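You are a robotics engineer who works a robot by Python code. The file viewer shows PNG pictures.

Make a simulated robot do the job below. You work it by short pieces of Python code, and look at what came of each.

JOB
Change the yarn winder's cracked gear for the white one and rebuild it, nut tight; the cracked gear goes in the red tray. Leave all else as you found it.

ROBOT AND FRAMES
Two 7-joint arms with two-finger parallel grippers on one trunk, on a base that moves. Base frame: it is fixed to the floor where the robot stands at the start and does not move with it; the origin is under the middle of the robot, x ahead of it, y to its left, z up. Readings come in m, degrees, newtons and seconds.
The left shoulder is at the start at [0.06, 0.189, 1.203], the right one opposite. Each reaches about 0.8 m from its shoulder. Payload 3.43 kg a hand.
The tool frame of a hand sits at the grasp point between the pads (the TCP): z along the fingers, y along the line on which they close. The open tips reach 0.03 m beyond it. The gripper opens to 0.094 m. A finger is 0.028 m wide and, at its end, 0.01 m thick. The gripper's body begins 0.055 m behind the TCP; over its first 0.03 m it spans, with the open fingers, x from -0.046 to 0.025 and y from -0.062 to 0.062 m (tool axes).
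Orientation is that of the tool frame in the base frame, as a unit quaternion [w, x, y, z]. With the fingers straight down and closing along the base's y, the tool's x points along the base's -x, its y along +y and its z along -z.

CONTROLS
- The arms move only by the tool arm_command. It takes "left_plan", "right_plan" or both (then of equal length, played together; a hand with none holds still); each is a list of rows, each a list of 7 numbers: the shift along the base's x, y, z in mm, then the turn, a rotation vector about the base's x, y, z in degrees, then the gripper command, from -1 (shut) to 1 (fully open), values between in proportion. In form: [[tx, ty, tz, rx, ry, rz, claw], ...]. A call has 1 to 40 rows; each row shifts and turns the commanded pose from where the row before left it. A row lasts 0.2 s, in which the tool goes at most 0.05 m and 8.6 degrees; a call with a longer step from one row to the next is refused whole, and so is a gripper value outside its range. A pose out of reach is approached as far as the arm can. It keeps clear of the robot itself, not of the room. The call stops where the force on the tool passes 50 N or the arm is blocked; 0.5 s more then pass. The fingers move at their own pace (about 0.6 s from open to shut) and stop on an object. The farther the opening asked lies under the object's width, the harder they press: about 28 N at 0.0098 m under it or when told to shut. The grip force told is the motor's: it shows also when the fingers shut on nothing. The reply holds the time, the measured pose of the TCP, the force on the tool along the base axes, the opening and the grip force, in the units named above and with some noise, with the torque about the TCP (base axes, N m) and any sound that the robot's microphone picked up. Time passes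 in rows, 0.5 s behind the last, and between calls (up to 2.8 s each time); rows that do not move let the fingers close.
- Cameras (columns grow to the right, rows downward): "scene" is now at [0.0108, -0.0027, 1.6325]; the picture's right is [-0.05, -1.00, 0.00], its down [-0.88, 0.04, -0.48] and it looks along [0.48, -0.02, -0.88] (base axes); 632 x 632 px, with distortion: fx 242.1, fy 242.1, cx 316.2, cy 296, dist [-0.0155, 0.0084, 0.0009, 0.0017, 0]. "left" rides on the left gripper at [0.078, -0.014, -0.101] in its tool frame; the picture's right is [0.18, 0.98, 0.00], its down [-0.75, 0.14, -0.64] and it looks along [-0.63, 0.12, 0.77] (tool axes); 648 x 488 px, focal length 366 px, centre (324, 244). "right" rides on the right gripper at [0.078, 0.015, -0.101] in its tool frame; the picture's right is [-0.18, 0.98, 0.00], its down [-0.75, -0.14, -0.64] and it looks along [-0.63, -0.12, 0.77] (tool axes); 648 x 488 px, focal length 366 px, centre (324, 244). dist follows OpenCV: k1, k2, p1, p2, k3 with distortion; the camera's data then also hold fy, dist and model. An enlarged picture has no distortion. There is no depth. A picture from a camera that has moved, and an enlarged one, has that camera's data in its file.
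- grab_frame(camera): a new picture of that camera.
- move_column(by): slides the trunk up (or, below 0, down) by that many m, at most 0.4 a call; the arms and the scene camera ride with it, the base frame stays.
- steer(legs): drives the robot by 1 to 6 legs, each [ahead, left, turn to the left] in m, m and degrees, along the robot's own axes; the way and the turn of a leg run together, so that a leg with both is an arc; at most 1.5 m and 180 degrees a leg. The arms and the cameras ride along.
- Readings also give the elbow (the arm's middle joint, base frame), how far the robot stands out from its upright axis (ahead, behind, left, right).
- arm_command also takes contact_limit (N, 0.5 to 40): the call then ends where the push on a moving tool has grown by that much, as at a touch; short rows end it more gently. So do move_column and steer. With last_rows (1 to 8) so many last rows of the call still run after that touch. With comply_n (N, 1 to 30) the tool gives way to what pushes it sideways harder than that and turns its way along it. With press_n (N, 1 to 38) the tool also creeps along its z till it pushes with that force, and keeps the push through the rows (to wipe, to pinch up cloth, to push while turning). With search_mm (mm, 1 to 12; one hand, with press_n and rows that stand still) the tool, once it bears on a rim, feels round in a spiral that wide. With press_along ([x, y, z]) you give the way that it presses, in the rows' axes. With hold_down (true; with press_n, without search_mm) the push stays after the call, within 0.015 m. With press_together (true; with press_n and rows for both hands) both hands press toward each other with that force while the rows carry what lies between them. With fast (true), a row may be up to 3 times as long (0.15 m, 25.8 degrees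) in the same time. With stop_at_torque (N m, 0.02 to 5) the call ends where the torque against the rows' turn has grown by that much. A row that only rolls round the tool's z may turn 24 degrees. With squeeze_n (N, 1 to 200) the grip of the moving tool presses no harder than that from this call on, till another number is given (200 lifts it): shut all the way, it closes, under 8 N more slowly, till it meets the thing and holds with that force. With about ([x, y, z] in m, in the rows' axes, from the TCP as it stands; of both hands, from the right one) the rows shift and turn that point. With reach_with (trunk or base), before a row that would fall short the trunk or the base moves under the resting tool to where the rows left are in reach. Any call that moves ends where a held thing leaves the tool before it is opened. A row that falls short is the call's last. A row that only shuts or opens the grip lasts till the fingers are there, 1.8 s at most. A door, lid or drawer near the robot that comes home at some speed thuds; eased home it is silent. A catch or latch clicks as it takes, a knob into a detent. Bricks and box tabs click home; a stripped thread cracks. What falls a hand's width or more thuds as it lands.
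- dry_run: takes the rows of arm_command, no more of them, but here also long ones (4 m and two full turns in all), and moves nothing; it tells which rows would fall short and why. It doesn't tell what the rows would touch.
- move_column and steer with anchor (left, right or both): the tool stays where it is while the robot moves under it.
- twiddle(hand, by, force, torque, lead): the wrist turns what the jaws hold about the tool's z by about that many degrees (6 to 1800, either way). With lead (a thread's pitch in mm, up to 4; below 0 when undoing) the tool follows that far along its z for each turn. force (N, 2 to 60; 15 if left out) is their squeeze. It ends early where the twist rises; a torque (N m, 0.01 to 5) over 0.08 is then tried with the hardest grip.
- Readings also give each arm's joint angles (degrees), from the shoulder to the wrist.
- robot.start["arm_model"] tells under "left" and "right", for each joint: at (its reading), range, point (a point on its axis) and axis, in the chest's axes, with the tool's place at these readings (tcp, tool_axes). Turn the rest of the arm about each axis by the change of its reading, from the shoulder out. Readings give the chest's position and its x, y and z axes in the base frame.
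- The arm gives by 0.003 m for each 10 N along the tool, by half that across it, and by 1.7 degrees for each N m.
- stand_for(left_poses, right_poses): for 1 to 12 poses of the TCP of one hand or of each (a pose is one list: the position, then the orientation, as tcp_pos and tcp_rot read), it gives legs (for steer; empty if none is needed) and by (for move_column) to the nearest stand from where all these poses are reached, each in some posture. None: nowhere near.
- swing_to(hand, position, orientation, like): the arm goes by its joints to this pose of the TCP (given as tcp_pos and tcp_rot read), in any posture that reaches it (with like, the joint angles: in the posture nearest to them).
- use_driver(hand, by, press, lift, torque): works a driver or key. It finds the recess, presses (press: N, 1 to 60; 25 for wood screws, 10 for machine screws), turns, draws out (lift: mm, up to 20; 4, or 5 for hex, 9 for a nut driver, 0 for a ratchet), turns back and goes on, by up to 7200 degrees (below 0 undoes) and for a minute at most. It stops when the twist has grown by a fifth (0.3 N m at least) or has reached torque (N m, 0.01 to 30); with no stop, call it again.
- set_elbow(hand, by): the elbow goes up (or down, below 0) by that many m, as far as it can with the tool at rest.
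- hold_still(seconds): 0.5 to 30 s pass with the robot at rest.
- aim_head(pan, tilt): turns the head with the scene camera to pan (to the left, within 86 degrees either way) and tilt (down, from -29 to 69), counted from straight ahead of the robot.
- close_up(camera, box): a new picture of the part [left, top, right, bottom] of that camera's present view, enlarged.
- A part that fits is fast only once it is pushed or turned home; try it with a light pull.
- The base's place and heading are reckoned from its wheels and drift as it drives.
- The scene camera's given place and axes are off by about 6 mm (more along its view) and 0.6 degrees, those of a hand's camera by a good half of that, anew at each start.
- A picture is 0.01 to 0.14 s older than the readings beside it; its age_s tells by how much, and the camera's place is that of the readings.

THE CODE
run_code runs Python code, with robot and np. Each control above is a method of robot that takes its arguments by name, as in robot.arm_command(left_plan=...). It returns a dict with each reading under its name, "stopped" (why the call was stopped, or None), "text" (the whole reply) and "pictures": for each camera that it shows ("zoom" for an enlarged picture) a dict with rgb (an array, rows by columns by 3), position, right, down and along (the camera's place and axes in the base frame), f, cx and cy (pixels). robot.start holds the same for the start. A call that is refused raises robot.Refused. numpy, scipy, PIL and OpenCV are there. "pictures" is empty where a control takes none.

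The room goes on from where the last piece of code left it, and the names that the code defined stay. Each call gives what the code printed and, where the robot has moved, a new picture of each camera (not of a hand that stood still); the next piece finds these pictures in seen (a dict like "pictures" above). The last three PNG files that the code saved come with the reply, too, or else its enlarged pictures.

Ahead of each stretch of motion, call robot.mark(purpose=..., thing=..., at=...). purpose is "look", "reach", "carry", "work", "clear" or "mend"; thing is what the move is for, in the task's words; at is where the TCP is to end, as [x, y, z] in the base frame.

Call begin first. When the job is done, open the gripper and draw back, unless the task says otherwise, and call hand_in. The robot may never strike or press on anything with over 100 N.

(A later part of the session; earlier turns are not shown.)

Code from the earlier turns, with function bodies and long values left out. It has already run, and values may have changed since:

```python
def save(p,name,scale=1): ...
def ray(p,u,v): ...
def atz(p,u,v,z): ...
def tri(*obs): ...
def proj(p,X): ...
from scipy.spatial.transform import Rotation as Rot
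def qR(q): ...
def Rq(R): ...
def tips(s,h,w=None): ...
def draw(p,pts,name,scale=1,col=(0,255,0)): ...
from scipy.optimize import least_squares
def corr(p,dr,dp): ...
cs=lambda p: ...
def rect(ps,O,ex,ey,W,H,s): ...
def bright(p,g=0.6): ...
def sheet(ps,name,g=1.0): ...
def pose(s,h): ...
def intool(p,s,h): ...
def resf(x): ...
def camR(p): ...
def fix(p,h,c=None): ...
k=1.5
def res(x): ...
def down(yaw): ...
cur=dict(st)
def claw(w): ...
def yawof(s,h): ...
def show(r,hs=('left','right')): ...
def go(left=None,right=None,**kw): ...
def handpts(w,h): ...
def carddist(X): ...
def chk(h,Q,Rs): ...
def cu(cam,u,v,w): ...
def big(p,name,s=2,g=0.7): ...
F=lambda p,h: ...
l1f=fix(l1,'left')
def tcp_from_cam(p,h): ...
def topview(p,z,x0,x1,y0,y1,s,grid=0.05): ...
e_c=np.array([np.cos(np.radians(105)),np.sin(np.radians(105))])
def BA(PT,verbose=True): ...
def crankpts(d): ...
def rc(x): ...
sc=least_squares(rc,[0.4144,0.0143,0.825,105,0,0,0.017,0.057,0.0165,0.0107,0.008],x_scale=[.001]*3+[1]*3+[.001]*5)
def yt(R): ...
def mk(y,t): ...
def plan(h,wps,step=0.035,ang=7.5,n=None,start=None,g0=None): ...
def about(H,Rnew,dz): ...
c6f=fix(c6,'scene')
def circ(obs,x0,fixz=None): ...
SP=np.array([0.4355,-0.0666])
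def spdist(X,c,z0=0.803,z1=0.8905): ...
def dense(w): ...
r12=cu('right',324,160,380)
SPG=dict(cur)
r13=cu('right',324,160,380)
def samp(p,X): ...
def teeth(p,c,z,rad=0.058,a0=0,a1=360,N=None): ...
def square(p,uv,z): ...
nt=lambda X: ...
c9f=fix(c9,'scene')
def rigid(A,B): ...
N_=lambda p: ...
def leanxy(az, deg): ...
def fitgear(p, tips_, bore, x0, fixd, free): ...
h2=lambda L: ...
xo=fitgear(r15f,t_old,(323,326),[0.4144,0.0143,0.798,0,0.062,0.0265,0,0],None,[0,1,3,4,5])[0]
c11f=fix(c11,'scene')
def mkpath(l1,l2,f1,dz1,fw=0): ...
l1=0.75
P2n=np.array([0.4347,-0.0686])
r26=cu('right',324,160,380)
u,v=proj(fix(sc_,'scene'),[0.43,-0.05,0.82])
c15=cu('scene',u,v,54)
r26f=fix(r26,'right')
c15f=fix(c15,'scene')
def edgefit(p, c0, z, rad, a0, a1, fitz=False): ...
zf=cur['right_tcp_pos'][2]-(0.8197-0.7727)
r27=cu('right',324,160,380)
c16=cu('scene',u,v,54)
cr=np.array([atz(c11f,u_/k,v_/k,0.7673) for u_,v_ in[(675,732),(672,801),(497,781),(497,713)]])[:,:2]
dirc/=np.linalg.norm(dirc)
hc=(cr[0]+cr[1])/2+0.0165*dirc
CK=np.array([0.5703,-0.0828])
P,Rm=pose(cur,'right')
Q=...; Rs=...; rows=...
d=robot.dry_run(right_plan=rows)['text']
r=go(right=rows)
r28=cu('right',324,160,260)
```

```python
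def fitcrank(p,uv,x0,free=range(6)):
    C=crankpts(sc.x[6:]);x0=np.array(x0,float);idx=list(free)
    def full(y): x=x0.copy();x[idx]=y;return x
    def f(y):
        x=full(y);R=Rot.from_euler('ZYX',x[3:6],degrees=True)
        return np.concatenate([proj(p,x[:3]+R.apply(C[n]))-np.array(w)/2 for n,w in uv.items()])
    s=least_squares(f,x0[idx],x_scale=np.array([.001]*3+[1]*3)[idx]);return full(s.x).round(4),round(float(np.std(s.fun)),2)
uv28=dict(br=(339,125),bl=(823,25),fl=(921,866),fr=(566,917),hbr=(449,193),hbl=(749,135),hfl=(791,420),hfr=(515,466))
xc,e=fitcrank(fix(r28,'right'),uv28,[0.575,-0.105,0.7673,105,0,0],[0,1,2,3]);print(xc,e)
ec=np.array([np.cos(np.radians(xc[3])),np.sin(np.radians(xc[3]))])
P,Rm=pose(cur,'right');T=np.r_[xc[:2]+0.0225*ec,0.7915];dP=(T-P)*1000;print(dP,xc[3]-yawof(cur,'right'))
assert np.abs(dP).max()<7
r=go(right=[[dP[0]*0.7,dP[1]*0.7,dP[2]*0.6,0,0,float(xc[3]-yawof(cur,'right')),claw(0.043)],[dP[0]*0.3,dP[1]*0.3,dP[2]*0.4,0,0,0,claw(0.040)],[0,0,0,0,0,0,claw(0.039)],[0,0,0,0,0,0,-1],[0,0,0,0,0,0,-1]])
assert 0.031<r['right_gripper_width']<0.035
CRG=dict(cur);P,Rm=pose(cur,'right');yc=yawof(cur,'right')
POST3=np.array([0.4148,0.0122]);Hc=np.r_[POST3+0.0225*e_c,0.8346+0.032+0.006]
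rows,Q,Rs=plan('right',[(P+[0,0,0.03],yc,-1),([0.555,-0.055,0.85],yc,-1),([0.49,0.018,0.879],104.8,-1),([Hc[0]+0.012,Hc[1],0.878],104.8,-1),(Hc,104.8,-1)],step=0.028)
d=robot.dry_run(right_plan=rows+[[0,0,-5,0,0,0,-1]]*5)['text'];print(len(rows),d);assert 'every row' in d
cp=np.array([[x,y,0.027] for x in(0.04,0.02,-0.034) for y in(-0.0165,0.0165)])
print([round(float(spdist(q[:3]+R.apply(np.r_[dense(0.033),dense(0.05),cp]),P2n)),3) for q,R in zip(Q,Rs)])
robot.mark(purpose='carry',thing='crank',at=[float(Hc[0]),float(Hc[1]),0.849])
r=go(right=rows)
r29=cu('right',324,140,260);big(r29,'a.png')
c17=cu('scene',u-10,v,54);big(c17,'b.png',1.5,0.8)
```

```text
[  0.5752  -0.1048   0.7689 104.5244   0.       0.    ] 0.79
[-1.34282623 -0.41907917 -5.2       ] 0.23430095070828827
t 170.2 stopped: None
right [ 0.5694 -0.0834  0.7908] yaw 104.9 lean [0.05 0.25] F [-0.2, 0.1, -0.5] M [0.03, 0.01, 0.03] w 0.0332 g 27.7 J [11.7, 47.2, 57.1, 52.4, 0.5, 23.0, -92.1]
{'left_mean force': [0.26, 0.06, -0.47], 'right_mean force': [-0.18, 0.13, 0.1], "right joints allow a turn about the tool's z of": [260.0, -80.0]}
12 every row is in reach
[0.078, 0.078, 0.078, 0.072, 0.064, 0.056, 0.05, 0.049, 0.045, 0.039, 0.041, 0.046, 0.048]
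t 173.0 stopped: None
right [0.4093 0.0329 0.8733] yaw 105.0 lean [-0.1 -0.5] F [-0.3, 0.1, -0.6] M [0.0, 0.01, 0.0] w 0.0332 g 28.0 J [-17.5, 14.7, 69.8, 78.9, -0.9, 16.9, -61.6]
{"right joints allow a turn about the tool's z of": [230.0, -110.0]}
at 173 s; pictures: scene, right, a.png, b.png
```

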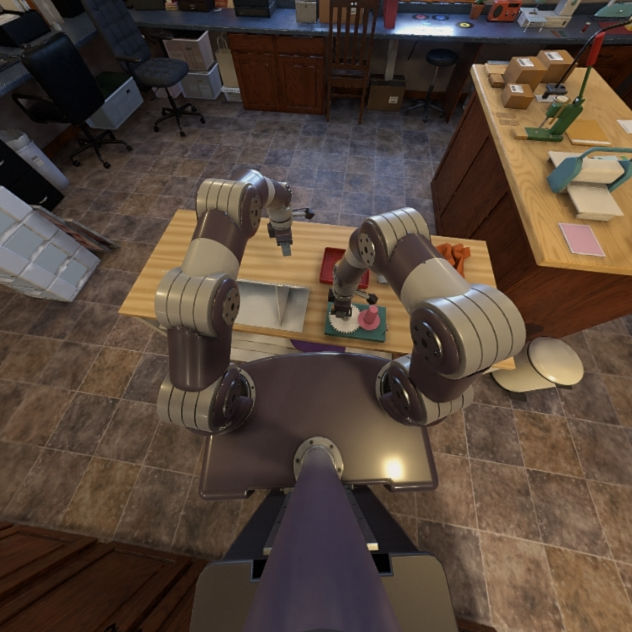

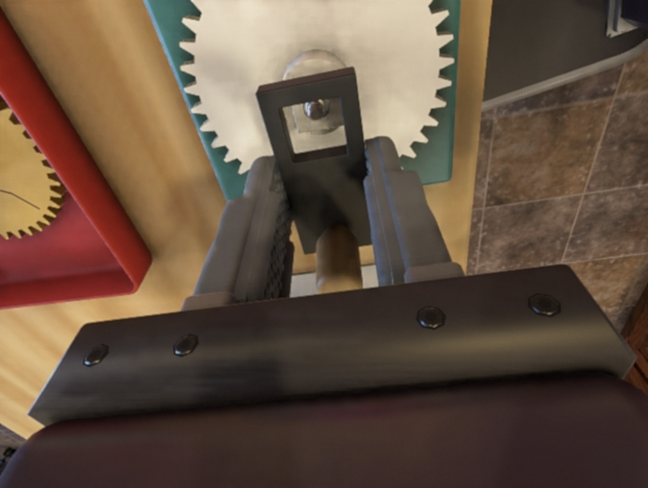

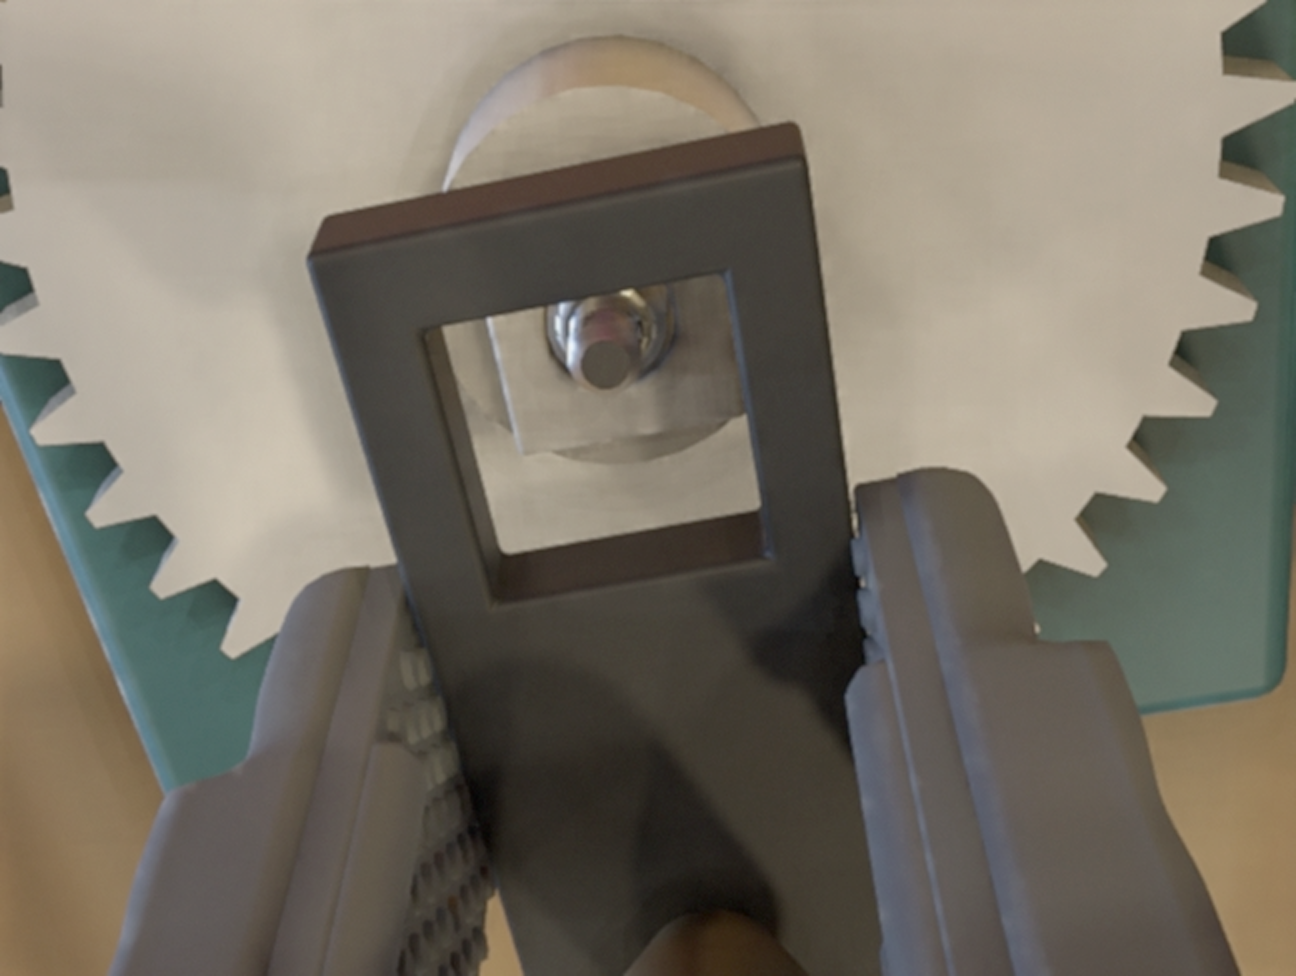

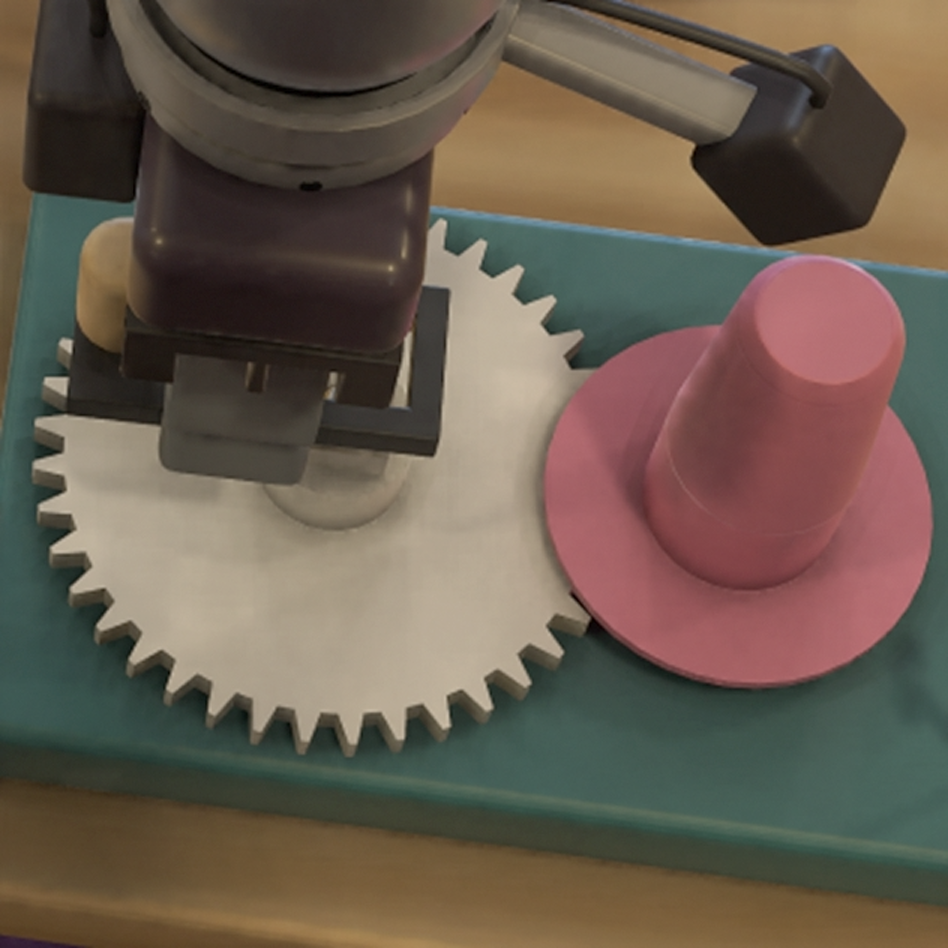

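```python
r29f=fix(r29,'right')
uv29=dict(br=(307,260),bl=(806,157),hbr=(421,329),hbl=(731,269),hfl=(776,557),hfr=(494,604),brb=(326,217),blb=(796,121))
xc,e=fitcrank(r29f,uv29,[0.415,0.012,0.85,105,0,0],[0,1,2,3]);print('crank',xc,e)
print('crank free',fitcrank(r29f,uv29,[0.415,0.012,0.85,105,0,0]))
Rz=robot.close_up(camera='right',box=[120,0,520,301])['pictures']['zoom'];big(Rz,'a.png',2,0.9)
print('stud',[atz(r29f,604/2,364/2,z).round(4) for z in(0.8335,0.8346)])
print('sq corner',[atz(r29f,520/2,454/2,z).round(4) for z in(0.823,0.824)])
tt=h2([(33,437),(90,520),(157,593),(228,656),(1101,572),(1163,494),(1215,408),(1257,312),(1283,206)])
print('gear',fitgear(r29f,tt,None,[*POST3,0.797,0,xo[4],xo[5],0,0],None,[0,1,3]),fitgear(r29f,tt,None,[*POST3,0.797,0,xo[4],xo[5],0,0],None,[0,1,2,3]))
```

```text
crank [4.15200e-01 1.18000e-02 8.50000e-01 1.05368e+02 0.00000e+00 0.00000e+00] 0.95
crank free (array([4.152000e-01, 1.180000e-02, 8.500000e-01, 1.054382e+02,
       1.676700e+00, 4.216000e-01]), 0.64)
stud [array([0.4155, 0.0121, 0.8335]), array([0.4155, 0.0117, 0.8346])]
sq corner [array([0.4221, 0.0244, 0.823 ]), array([0.422 , 0.0239, 0.824 ])]
gear (array([ 0.4148,  0.0126,  0.797 , -3.104 ,  0.0619,  0.0262,  0.    ,
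        0.    ]), 0.53) (array([ 0.4148,  0.0126,  0.797 , -3.1045,  0.0619,  0.0262,  0.    ,
        0.    ]), 0.53)
at 173 s; pictures: a.png
```

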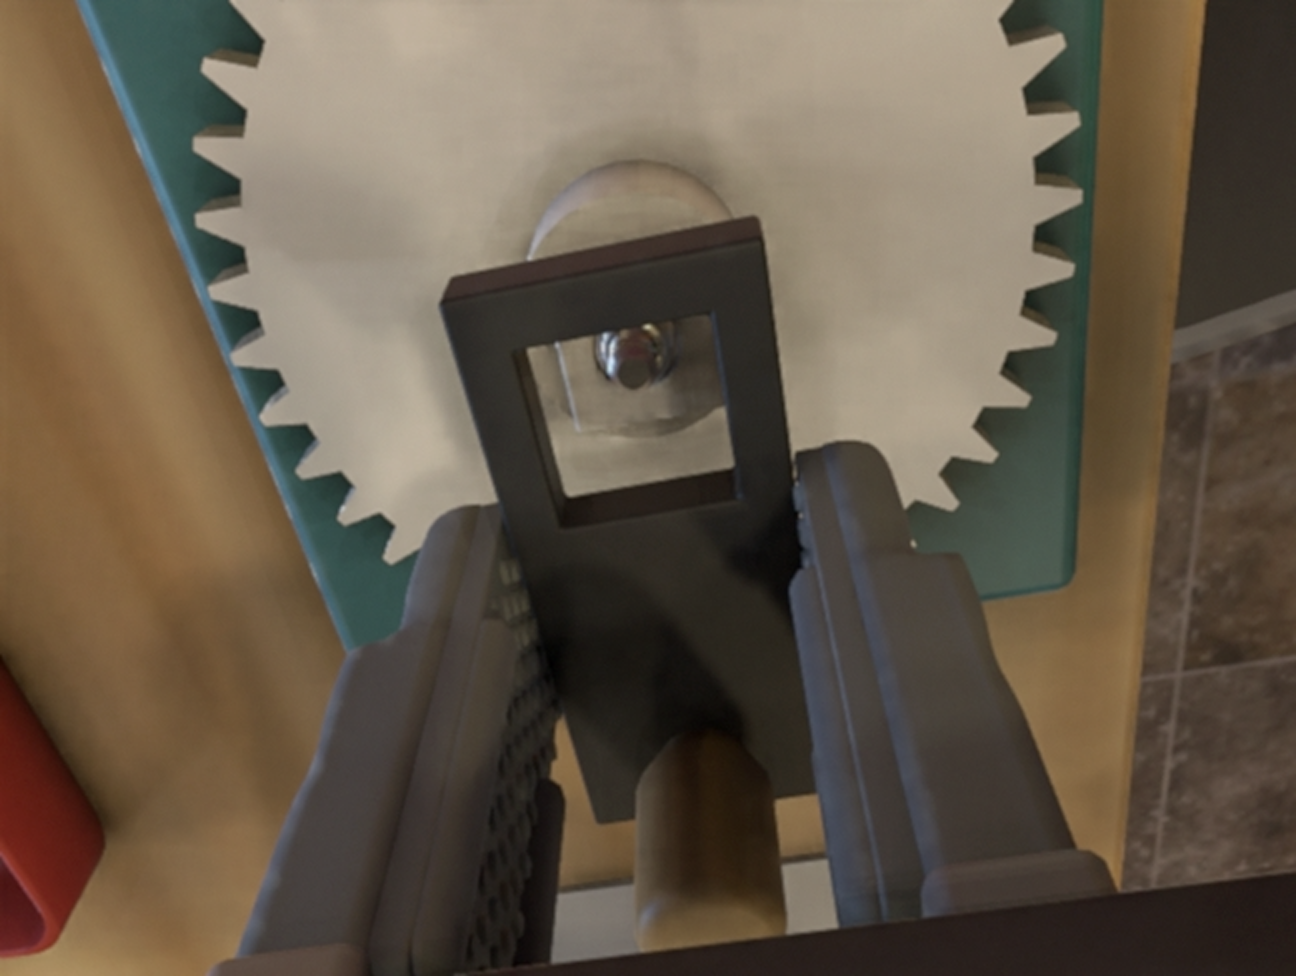

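```python
robot.mark(purpose='work',thing='crank',at=[0.409,0.0335,0.847])
r=go(right=[[-0.3,0.5,-4,0,0,-0.3,-1]]+[[0,0,-4,0,0,0,-1]]*2+[[0,0,-2,0,0,0,-1]]*5+[[0,0,-1.5,0,0,0,-1]]*6,contact_limit=5)
r30=cu('right',324,140,260);big(r30,'a.png')
c18=cu('scene',u-10,v,54);big(c18,'b.png',1.5,0.8)
print(fitcrank(fix(r30,'right'),uv29,[0.415,0.012,0.825,105,0,0],[0,1,2,3]))
```

```text
t 176.3 stopped: stopped in row 14 (right hand): the force on the tool changed by as much as was asked; the commanded pose now lies on the row's line, as far along as the tool got
right [0.4092 0.0342 0.8465] yaw 104.4 lean [-0.35 -0.45] F [-0.3, 0.5, 0.3] M [-0.03, 0.0, 0.01] w 0.0332 g 28.7 J [-17.6, 20.2, 70.5, 75.3, -0.9, 14.4, -60.9]
{"right joints allow a turn about the tool's z of": [230.0, -110.0], 'stopped in row 14 (right hand)': "the force on the tool changed by as much as was asked; the commanded pose now lies on the row's line, as far along as the tool got"}
(array([4.158000e-01, 1.220000e-02, 8.241000e-01, 1.048104e+02,
       0.000000e+00, 0.000000e+00]), 0.98)
at 176 s; pictures: scene, right, a.png, b.png
```

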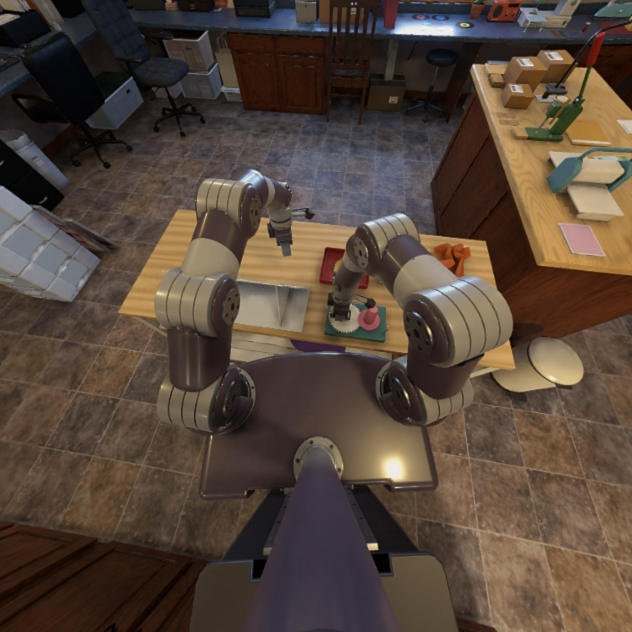

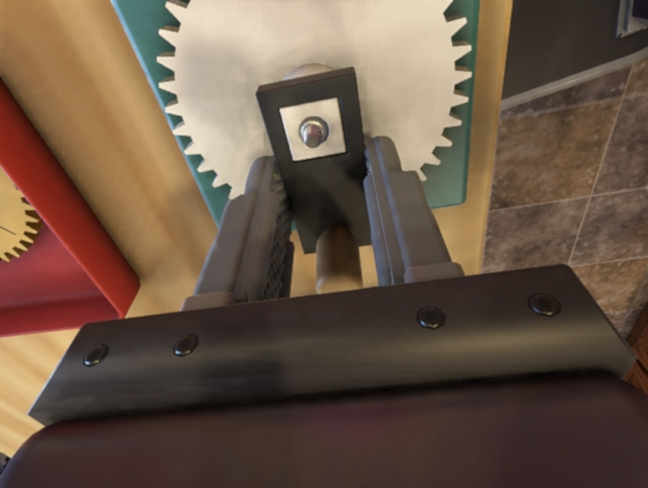

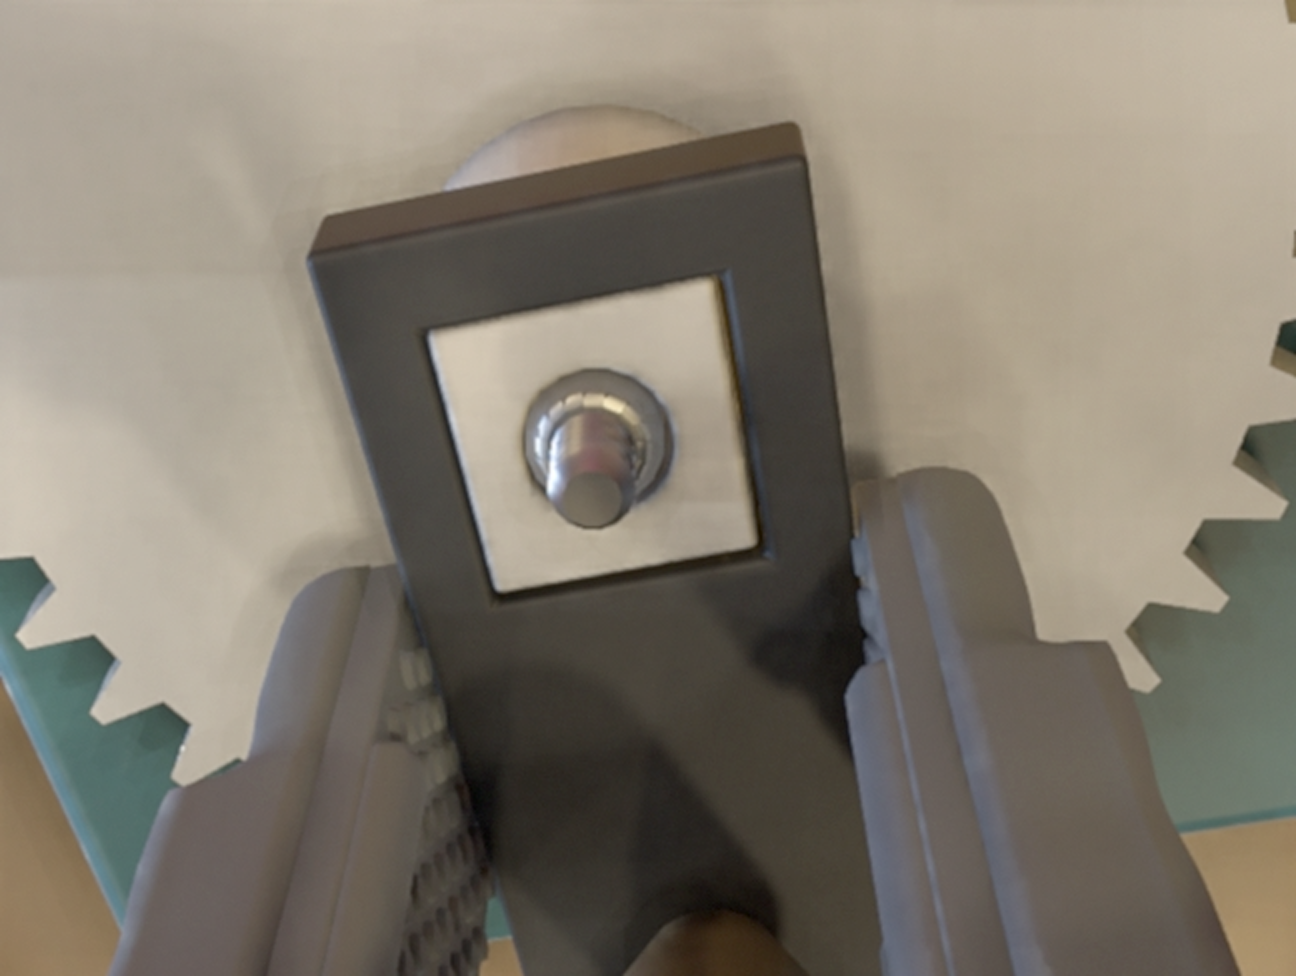

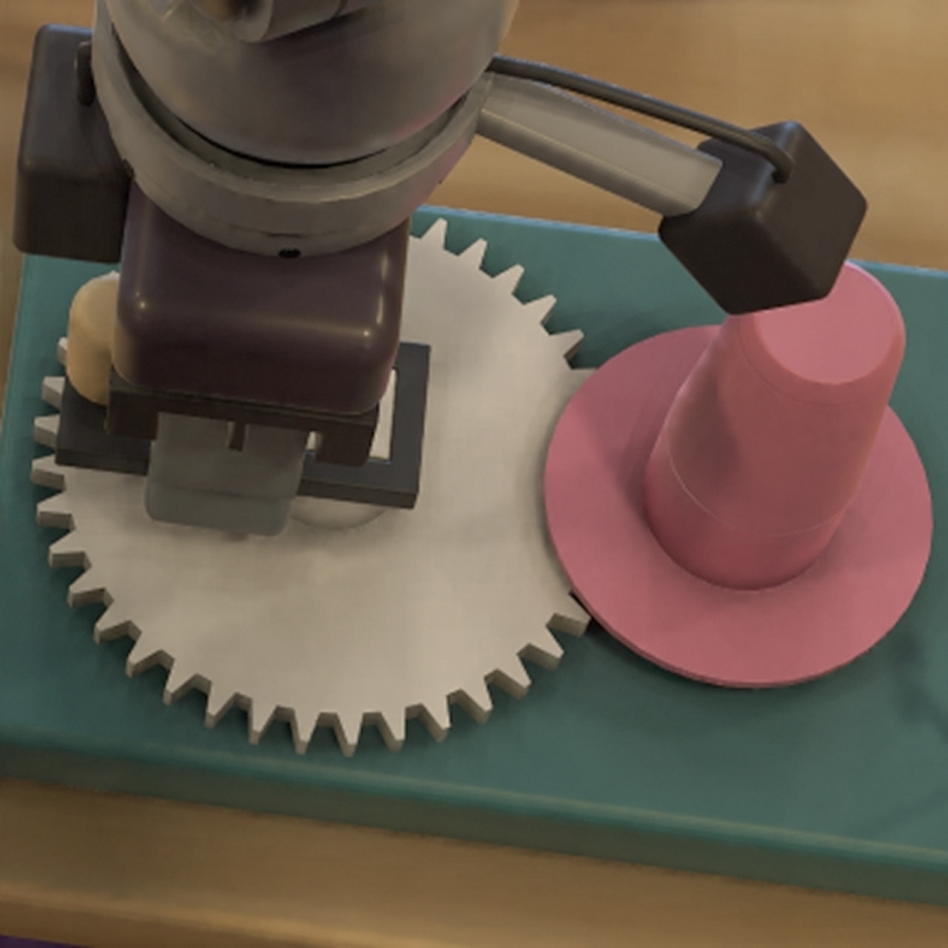

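```python
robot.mark(purpose='clear',thing='crank',at=[0.47,-0.19,0.965])
r=go(right=[[0,0,0,0,0,0,claw(0.038)],[0,0,0,0,0,0,claw(0.05)]])
r31=cu('right',324,140,260);big(r31,'a.png')
P,Rm=pose(cur,'right')
rows,Q,Rs=plan('right',[([P[0],P[1],0.895],104.5,claw(0.052)),([0.43,0.0,0.945],104.5,claw(0.06)),([0.455,-0.09,0.962],104.5,claw(0.07)),([0.47,-0.19,0.965],104.5,claw(0.07))],step=0.032)
print(len(rows),[round(float(spdist(q[:3]+R.apply(dense((q[4]+1)*0.047)),P2n)),3) for q,R in zip(Q,Rs)])
d=robot.dry_run(right_plan=rows)['text'];print(d);assert 'every row' in d
r=go(right=rows)
c19=cu('scene',u-10,v,54);big(c19,'b.png',1.5,0.8)
```

```text
t 177.1 stopped: None
right [0.4089 0.0341 0.8467] yaw 104.5 lean [ 0.27 -0.21] F [-0.3, 0.1, -0.3] M [0.01, 0.0, -0.03] w 0.0496 g 0.1 J [-17.7, 19.9, 70.7, 75.5, -1.5, 13.8, -60.2]
{'left_mean force': [0.19, -0.23, -0.63], 'right_mean force': [-0.1, -0.04, -0.24], "right joints allow a turn about the tool's z of": [230.0, -110.0]}
13 [0.075, 0.075, 0.076, 0.077, 0.066, 0.05, 0.038, 0.038, 0.041, 0.048, 0.065, 0.088, 0.106, 0.113]
every row is in reach
t 180.0 stopped: None
right [ 0.4706 -0.1902  0.9659] yaw 104.4 lean [-0.41  0.03] F [0.6, 0.3, 0.0] M [-0.02, -0.02, -0.02] w 0.0697 g 0.1 J [27.7, -2.9, 62.9, 95.0, -0.1, 25.3, -107.0]
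{"right joints allow a turn about the tool's z of": [280.0, -60.0]}
at 180 s; pictures: scene, right, a.png, b.png
```

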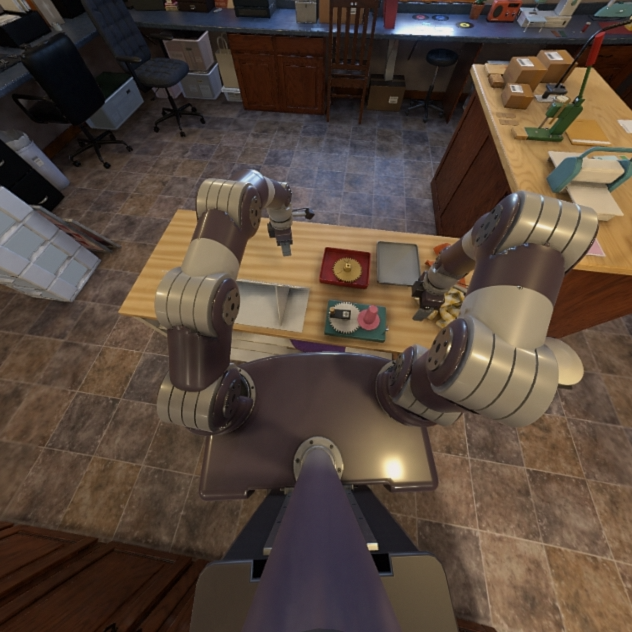

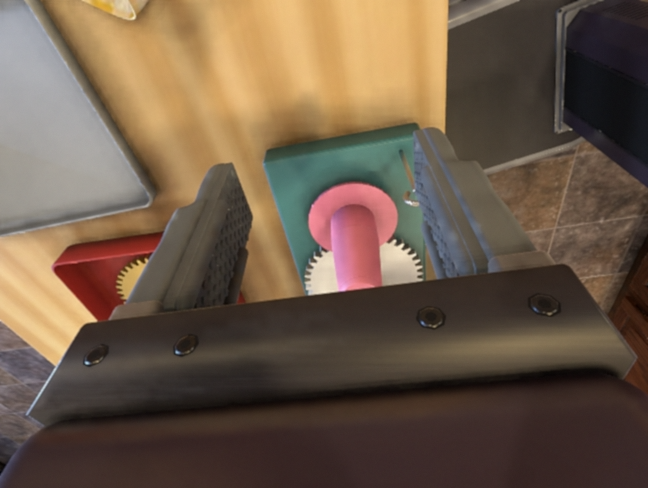

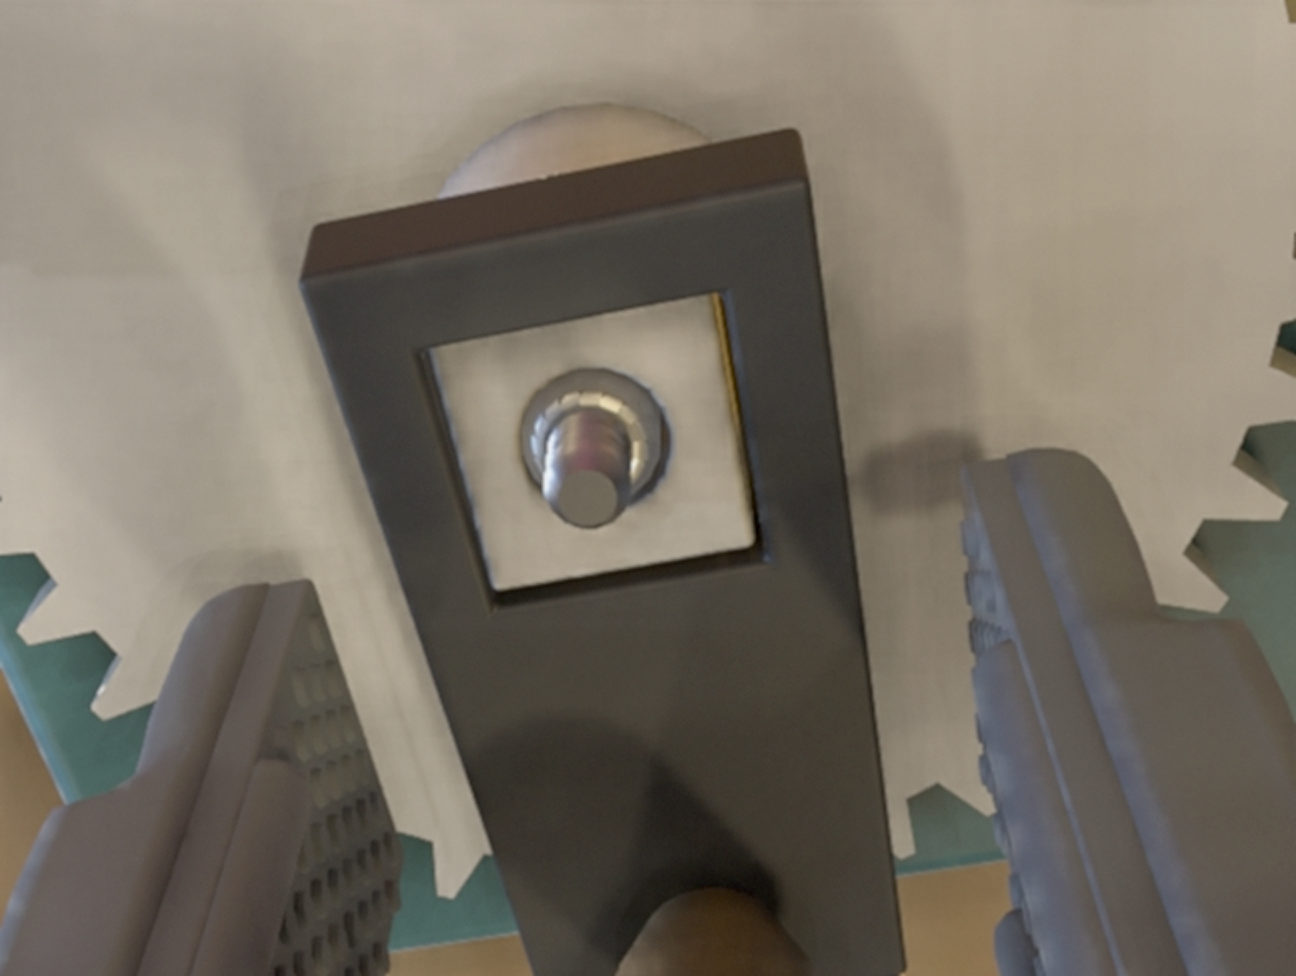

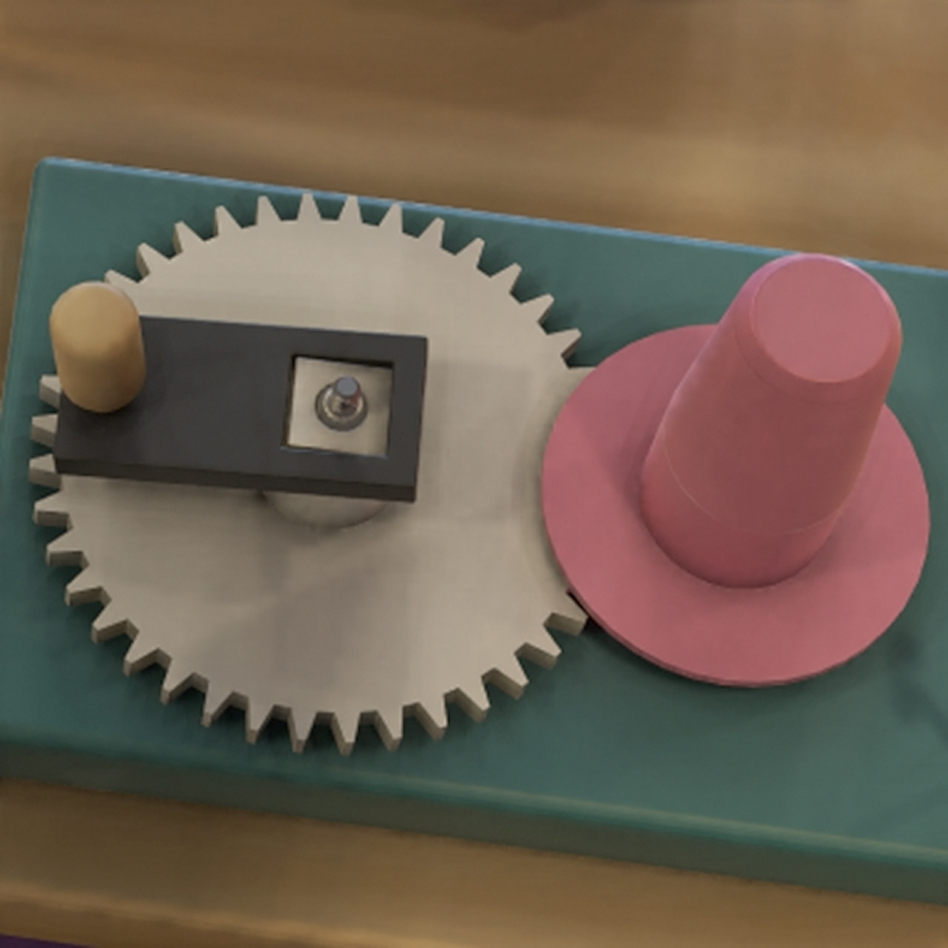

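```python
POST3=np.array([0.4150,0.0121])
rows,Q,Rs=plan('left',[([0.49,0.15,0.957],121.3,-1),([0.43,0.035,0.918],121.3,-1),([POST3[0],POST3[1],0.896],121.3,-1)],step=0.032)
Q2=Q.copy();Q2[:,4]=claw(0.026);print(len(rows),min(chk('left',Q2,Rs)))
d=robot.dry_run(left_plan=rows+[[0,0,-5,0,0,0,-1]]*8)['text'];print(d);assert 'every row' in d
robot.mark(purpose='carry',thing='nut',at=[0.415,0.012,0.862])
r=go(left=rows)
l9=cu('left',330,170,200);big(l9,'a.png')
c20=cu('scene',u-10,v,54);big(c20,'b.png',1.5,0.8)
```

```text
12 0.048
every row is in reach
t 183.4 stopped: None
left [0.4147 0.0136 0.8963] yaw 121.4 lean [0.16 0.04] F [-0.2, 0.3, -0.3] M [0.03, 0.01, 0.01] w 0.0253 g 27.5 J [-46.1, 41.3, 33.9, 77.6, -0.1, 26.9, 142.8]
{"left joints allow a turn about the tool's z of": [310.0, -30.0]}
at 183 s; pictures: scene, left, a.png, b.png
```

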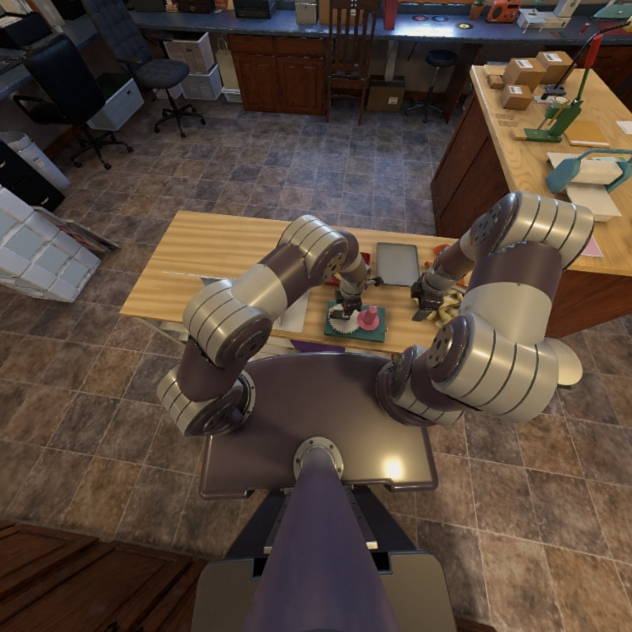

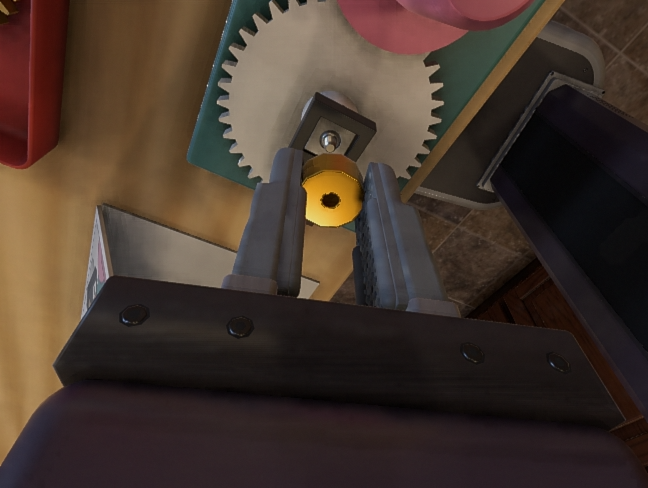

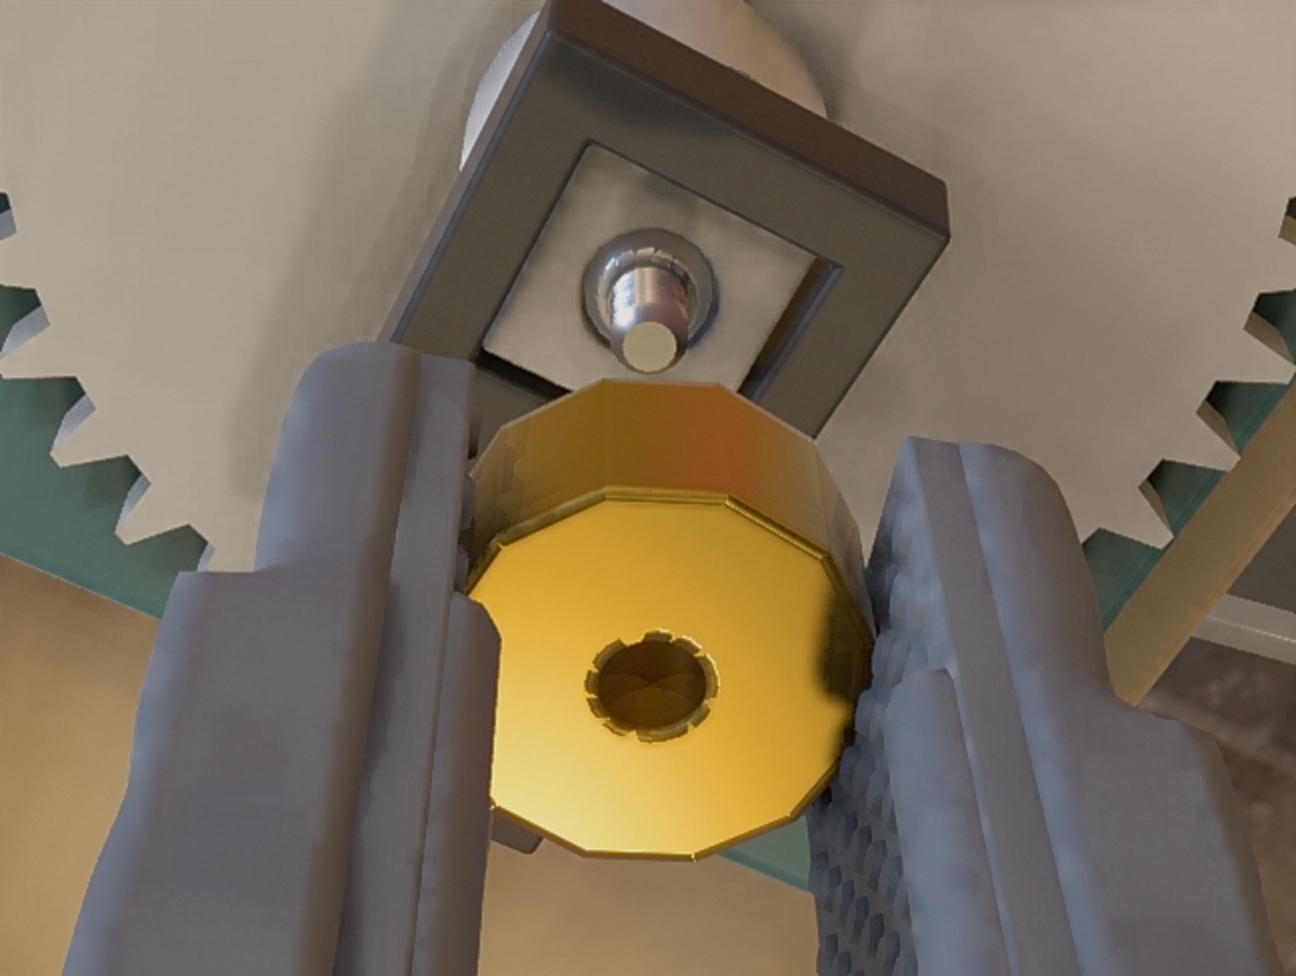

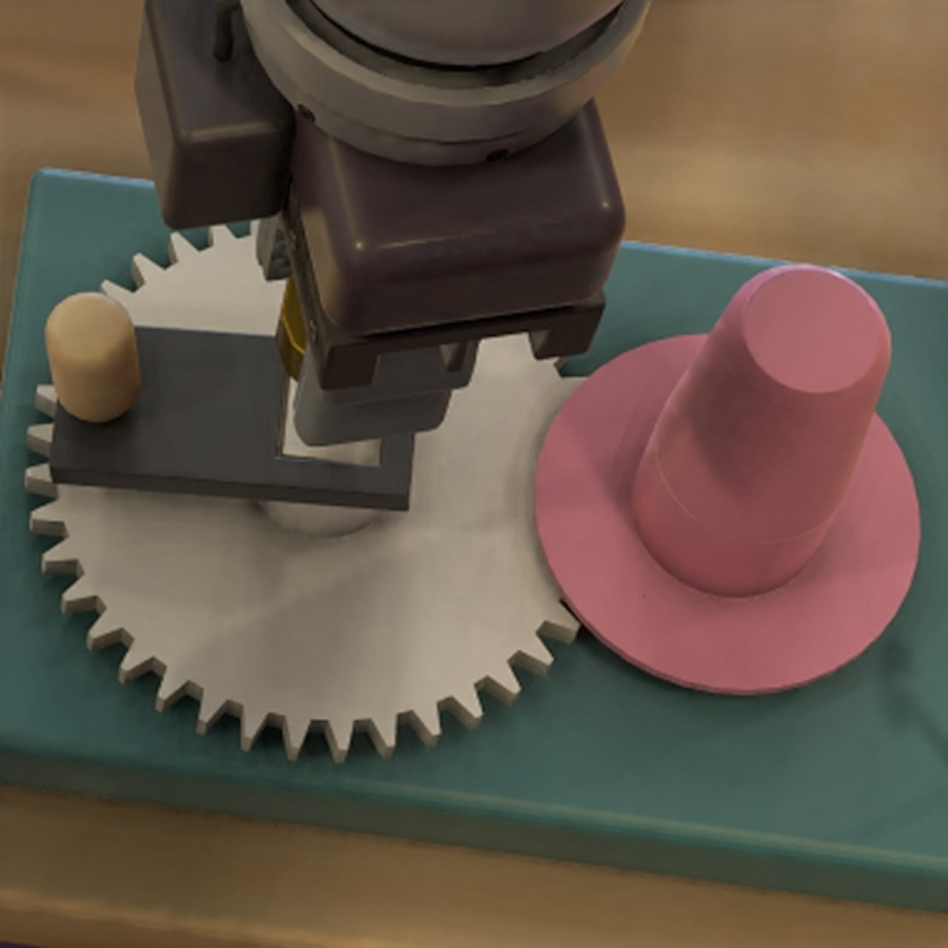

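```python
l9f=fix(l9,'left');print(cur['chest position'],cur['robot x, y, heading'])
def fitnut(p,top,bot,x0,R_=None,cen=None):
    x0=np.array(x0,float)
    a=np.array([atz(p,u/2,v/2,x0[2]) for u,v in top])[:,:2]-x0[:2];an=np.degrees(np.arctan2(a[:,1],a[:,0]));ph=np.degrees(np.angle(np.exp(12j*np.radians(an)).sum()))/12;kk=np.round((an-ph)/30)
    def f(x):
        r=[];Rr=R_ if R_ else x[4]
        for (u,v),k_ in zip(top,kk):
            t=np.radians(x[3]+30*k_);r+=list(proj(p,x[:3]+[Rr*np.cos(t),Rr*np.sin(t),0])-[u/2,v/2])
        if cen: r+=list(2*(proj(p,x[:3])-np.array(cen)/2))
        for i,(u,v) in bot.items():
            t=np.radians(x[3]+30*kk[i]);r+=list(proj(p,x[:3]+[Rr*np.cos(t),Rr*np.sin(t),-x[5]])-[u/2,v/2])
        return r+[(x[4]-0.0138)*(1e3 if R_ else 0),(x[2]-x0[2])*(0 if R_ else 1e5),(x[5]-0.0135)*10]
    s=least_squares(f,[*x0,ph,0.0138,0.0135],x_scale=[.001,.001,.001,1,.001,.001]);return s.x.round(4),round(float(np.std(s.fun)),2)
top1=[(2*u_,2*v_) for u_,v_ in [(268,120),(350,115),(428,151),(469,215),(472,291),(436,355),(371,393),(293,395),(224,366),(176,308),(167,236),(199,167)]]
x1,e=fitnut(fix(l1,'left'),top1,{0:(2*270,2*58),1:(2*350,2*55)},[0.4146,0.0143,0.8395]);print('nut at start',x1,e)
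top9=[(606,488),(727,492),(829,555),(875,652),(796,818),(694,861),(584,855),(491,806),(497,543)]
xn,e=fitnut(l9f,top9,{0:(603,379),1:(719,384),2:(816,443),8:(499,427)},[0.4147,0.0136,0.878],x1[4],(652,685));print('nut now',xn,e)
print('stud',[atz(l9f,649/2,347/2,z).round(4) for z in(0.833,0.834,0.835)],'bore',[atz(l9f,651/2,290/2,z).round(4) for z in(0.8225,0.8235,0.8245)])
print(tri((l9f,649/2,347/2),(fix(c19,'scene'),347/k,387/k),(fix(r31,'right'),587/2,497/2)))
lz=robot.close_up(camera='left',box=[190,0,470,211])['pictures']['zoom'];big(lz,'a.png')
```

```text
[0.0455, -0.0317, 1.1998] [0.0423, -0.0286, 25.0]
Traceback (most recent call last):
  File "code71", line 16, in <module>
    x1,e=fitnut(fix(l1,'left'),top1,{0:(2*270,2*58),1:(2*350,2*55)},[0.4146,0.0143,0.8395]);print('nut at start',x1,e)
                ~~~^^^^^^^^^^^
  File "code10", line 9, in fix
    C=camR(p);return corr(p,C@c[:3],C@c[3:])
  File "code10", line 2, in camR
    def camR(p): return np.array([p['right'],p['down'],p['along']]).T
                                  ~^^^^^^^^^
TypeError: 'float' object is not subscriptable
at 183 s; pictures: none, as the robot has not moved
```

```python
x1,e=fitnut(l1f,top1,{0:(2*270,2*58),1:(2*350,2*55)},[0.4142,0.0142,0.8388]);print('nut at start',x1,e)
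top9=[(606,488),(727,492),(829,555),(875,652),(796,818),(694,861),(584,855),(491,806),(497,543)]
xn,e=fitnut(l9f,top9,{0:(603,379),1:(719,384),2:(816,443),8:(499,427)},[0.4147,0.0136,0.878],x1[4],(652,685));print('nut now',xn,e)
print('stud',[atz(l9f,649/2,347/2,z).round(4) for z in(0.833,0.834,0.835)],'bore',[atz(l9f,651/2,290/2,z).round(4) for z in(0.8225,0.8235,0.8245)])
print(tri((l9f,649/2,347/2),(fix(c19,'scene'),347/k,387/k),(fix(r31,'right'),587/2,497/2)))
lz=robot.close_up(camera='left',box=[190,0,470,211])['pictures']['zoom'];big(lz,'a.png')
```

```text
nut at start [4.14400e-01 1.41000e-02 8.38800e-01 1.47063e+01 1.38000e-02 1.38000e-02] 0.99
nut now [ 0.413   0.014   0.8758 -6.1584  0.0138  0.014 ] 1.16
stud [array([0.4145, 0.0123, 0.833 ]), array([0.4148, 0.012 , 0.834 ]), array([0.4151, 0.0116, 0.835 ])] bore [array([0.4142, 0.0123, 0.8225]), array([0.4145, 0.012 , 0.8235]), array([0.4148, 0.0117, 0.8245])]
(array([0.4151, 0.012 , 0.8339]), [0.0003, 0.0006, 0.0008])
at 183 s; pictures: a.png
```

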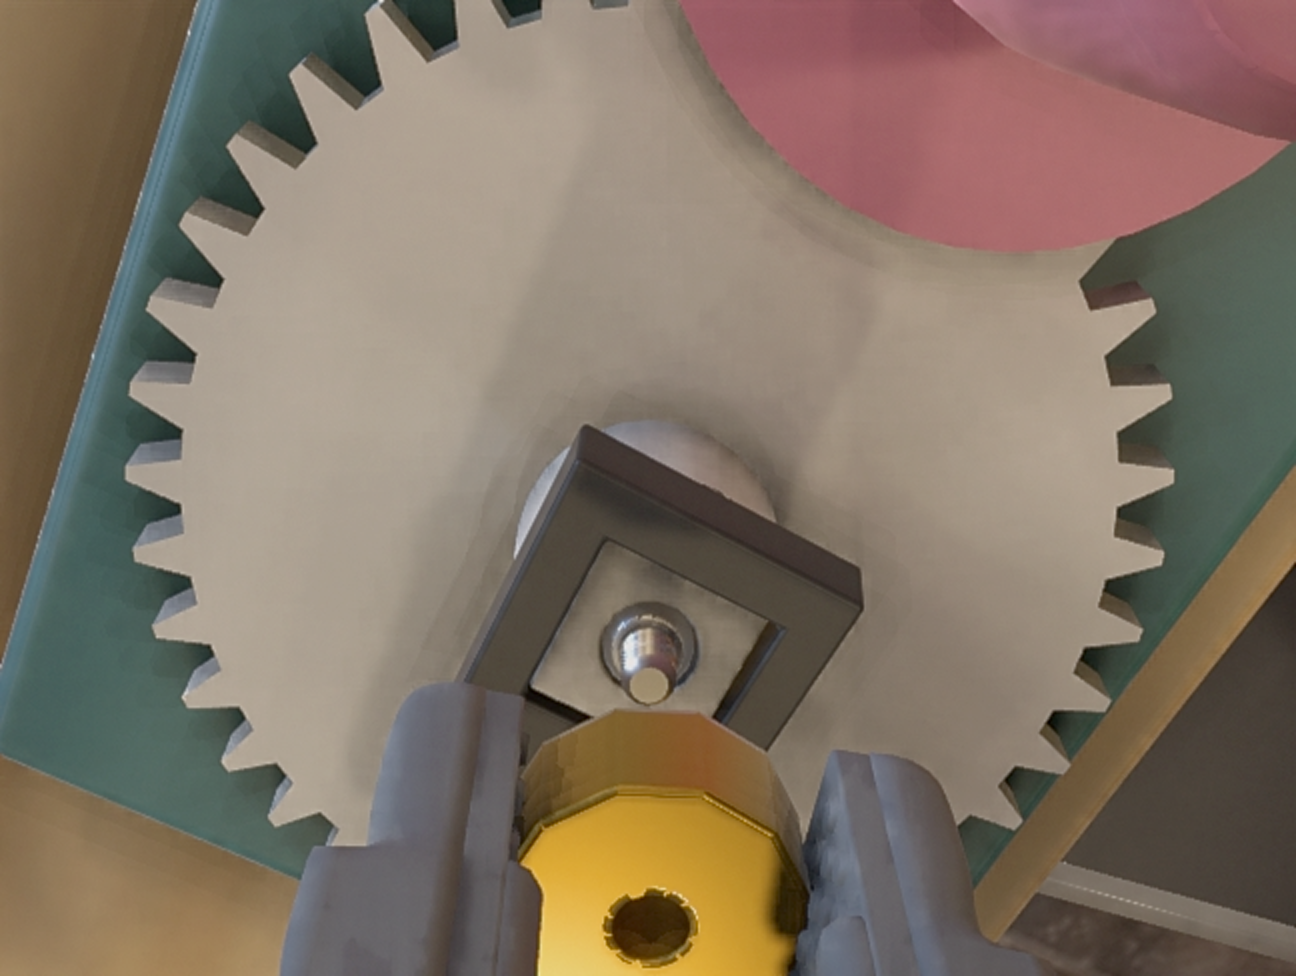

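```python
robot.mark(purpose='work',thing='nut',at=[0.4152,0.012,0.859])
r=go(left=[[0.6,-0.9,-5,0,0,0,-1],[0.4,-0.7,-5,0,0,0,-1]]+[[0,0,-5,0,0,0,-1]]*2+[[0,0,-3,0,0,0,-1]]+[[0,0,-1.2,0,0,0,-1]]*13,contact_limit=3.5)
l10=cu('left',330,170,200);big(l10,'a.png')
c21=cu('scene',u-10,v,54);big(c21,'b.png',1.5,0.8)
print(fitnut(fix(l10,'left'),top9,{},[0.415,0.012,0.843],x1[4],(652,685)))
```

```text
t 187.1 stopped: stopped in row 16 (left hand): the force on the tool changed by as much as was asked; the commanded pose now lies on the row's line, as far along as the tool got
left [0.4149 0.0117 0.8626] yaw 121.5 lean [ 0.04 -0.16] F [1.7, -0.7, 0.3] M [-0.04, 0.05, -0.04] w 0.0253 g 27.9 J [-46.2, 46.8, 34.2, 74.1, 0.1, 24.6, 142.7]
{"left joints allow a turn about the tool's z of": [310.0, -30.0], 'stopped in row 16 (left hand)': "the force on the tool changed by as much as was asked; the commanded pose now lies on the row's line, as far along as the tool got"}
(array([ 0.4132,  0.0124,  0.8396, -6.3639,  0.0138,  0.0135]), 0.96)
at 187 s; pictures: scene, left, a.png, b.png
```

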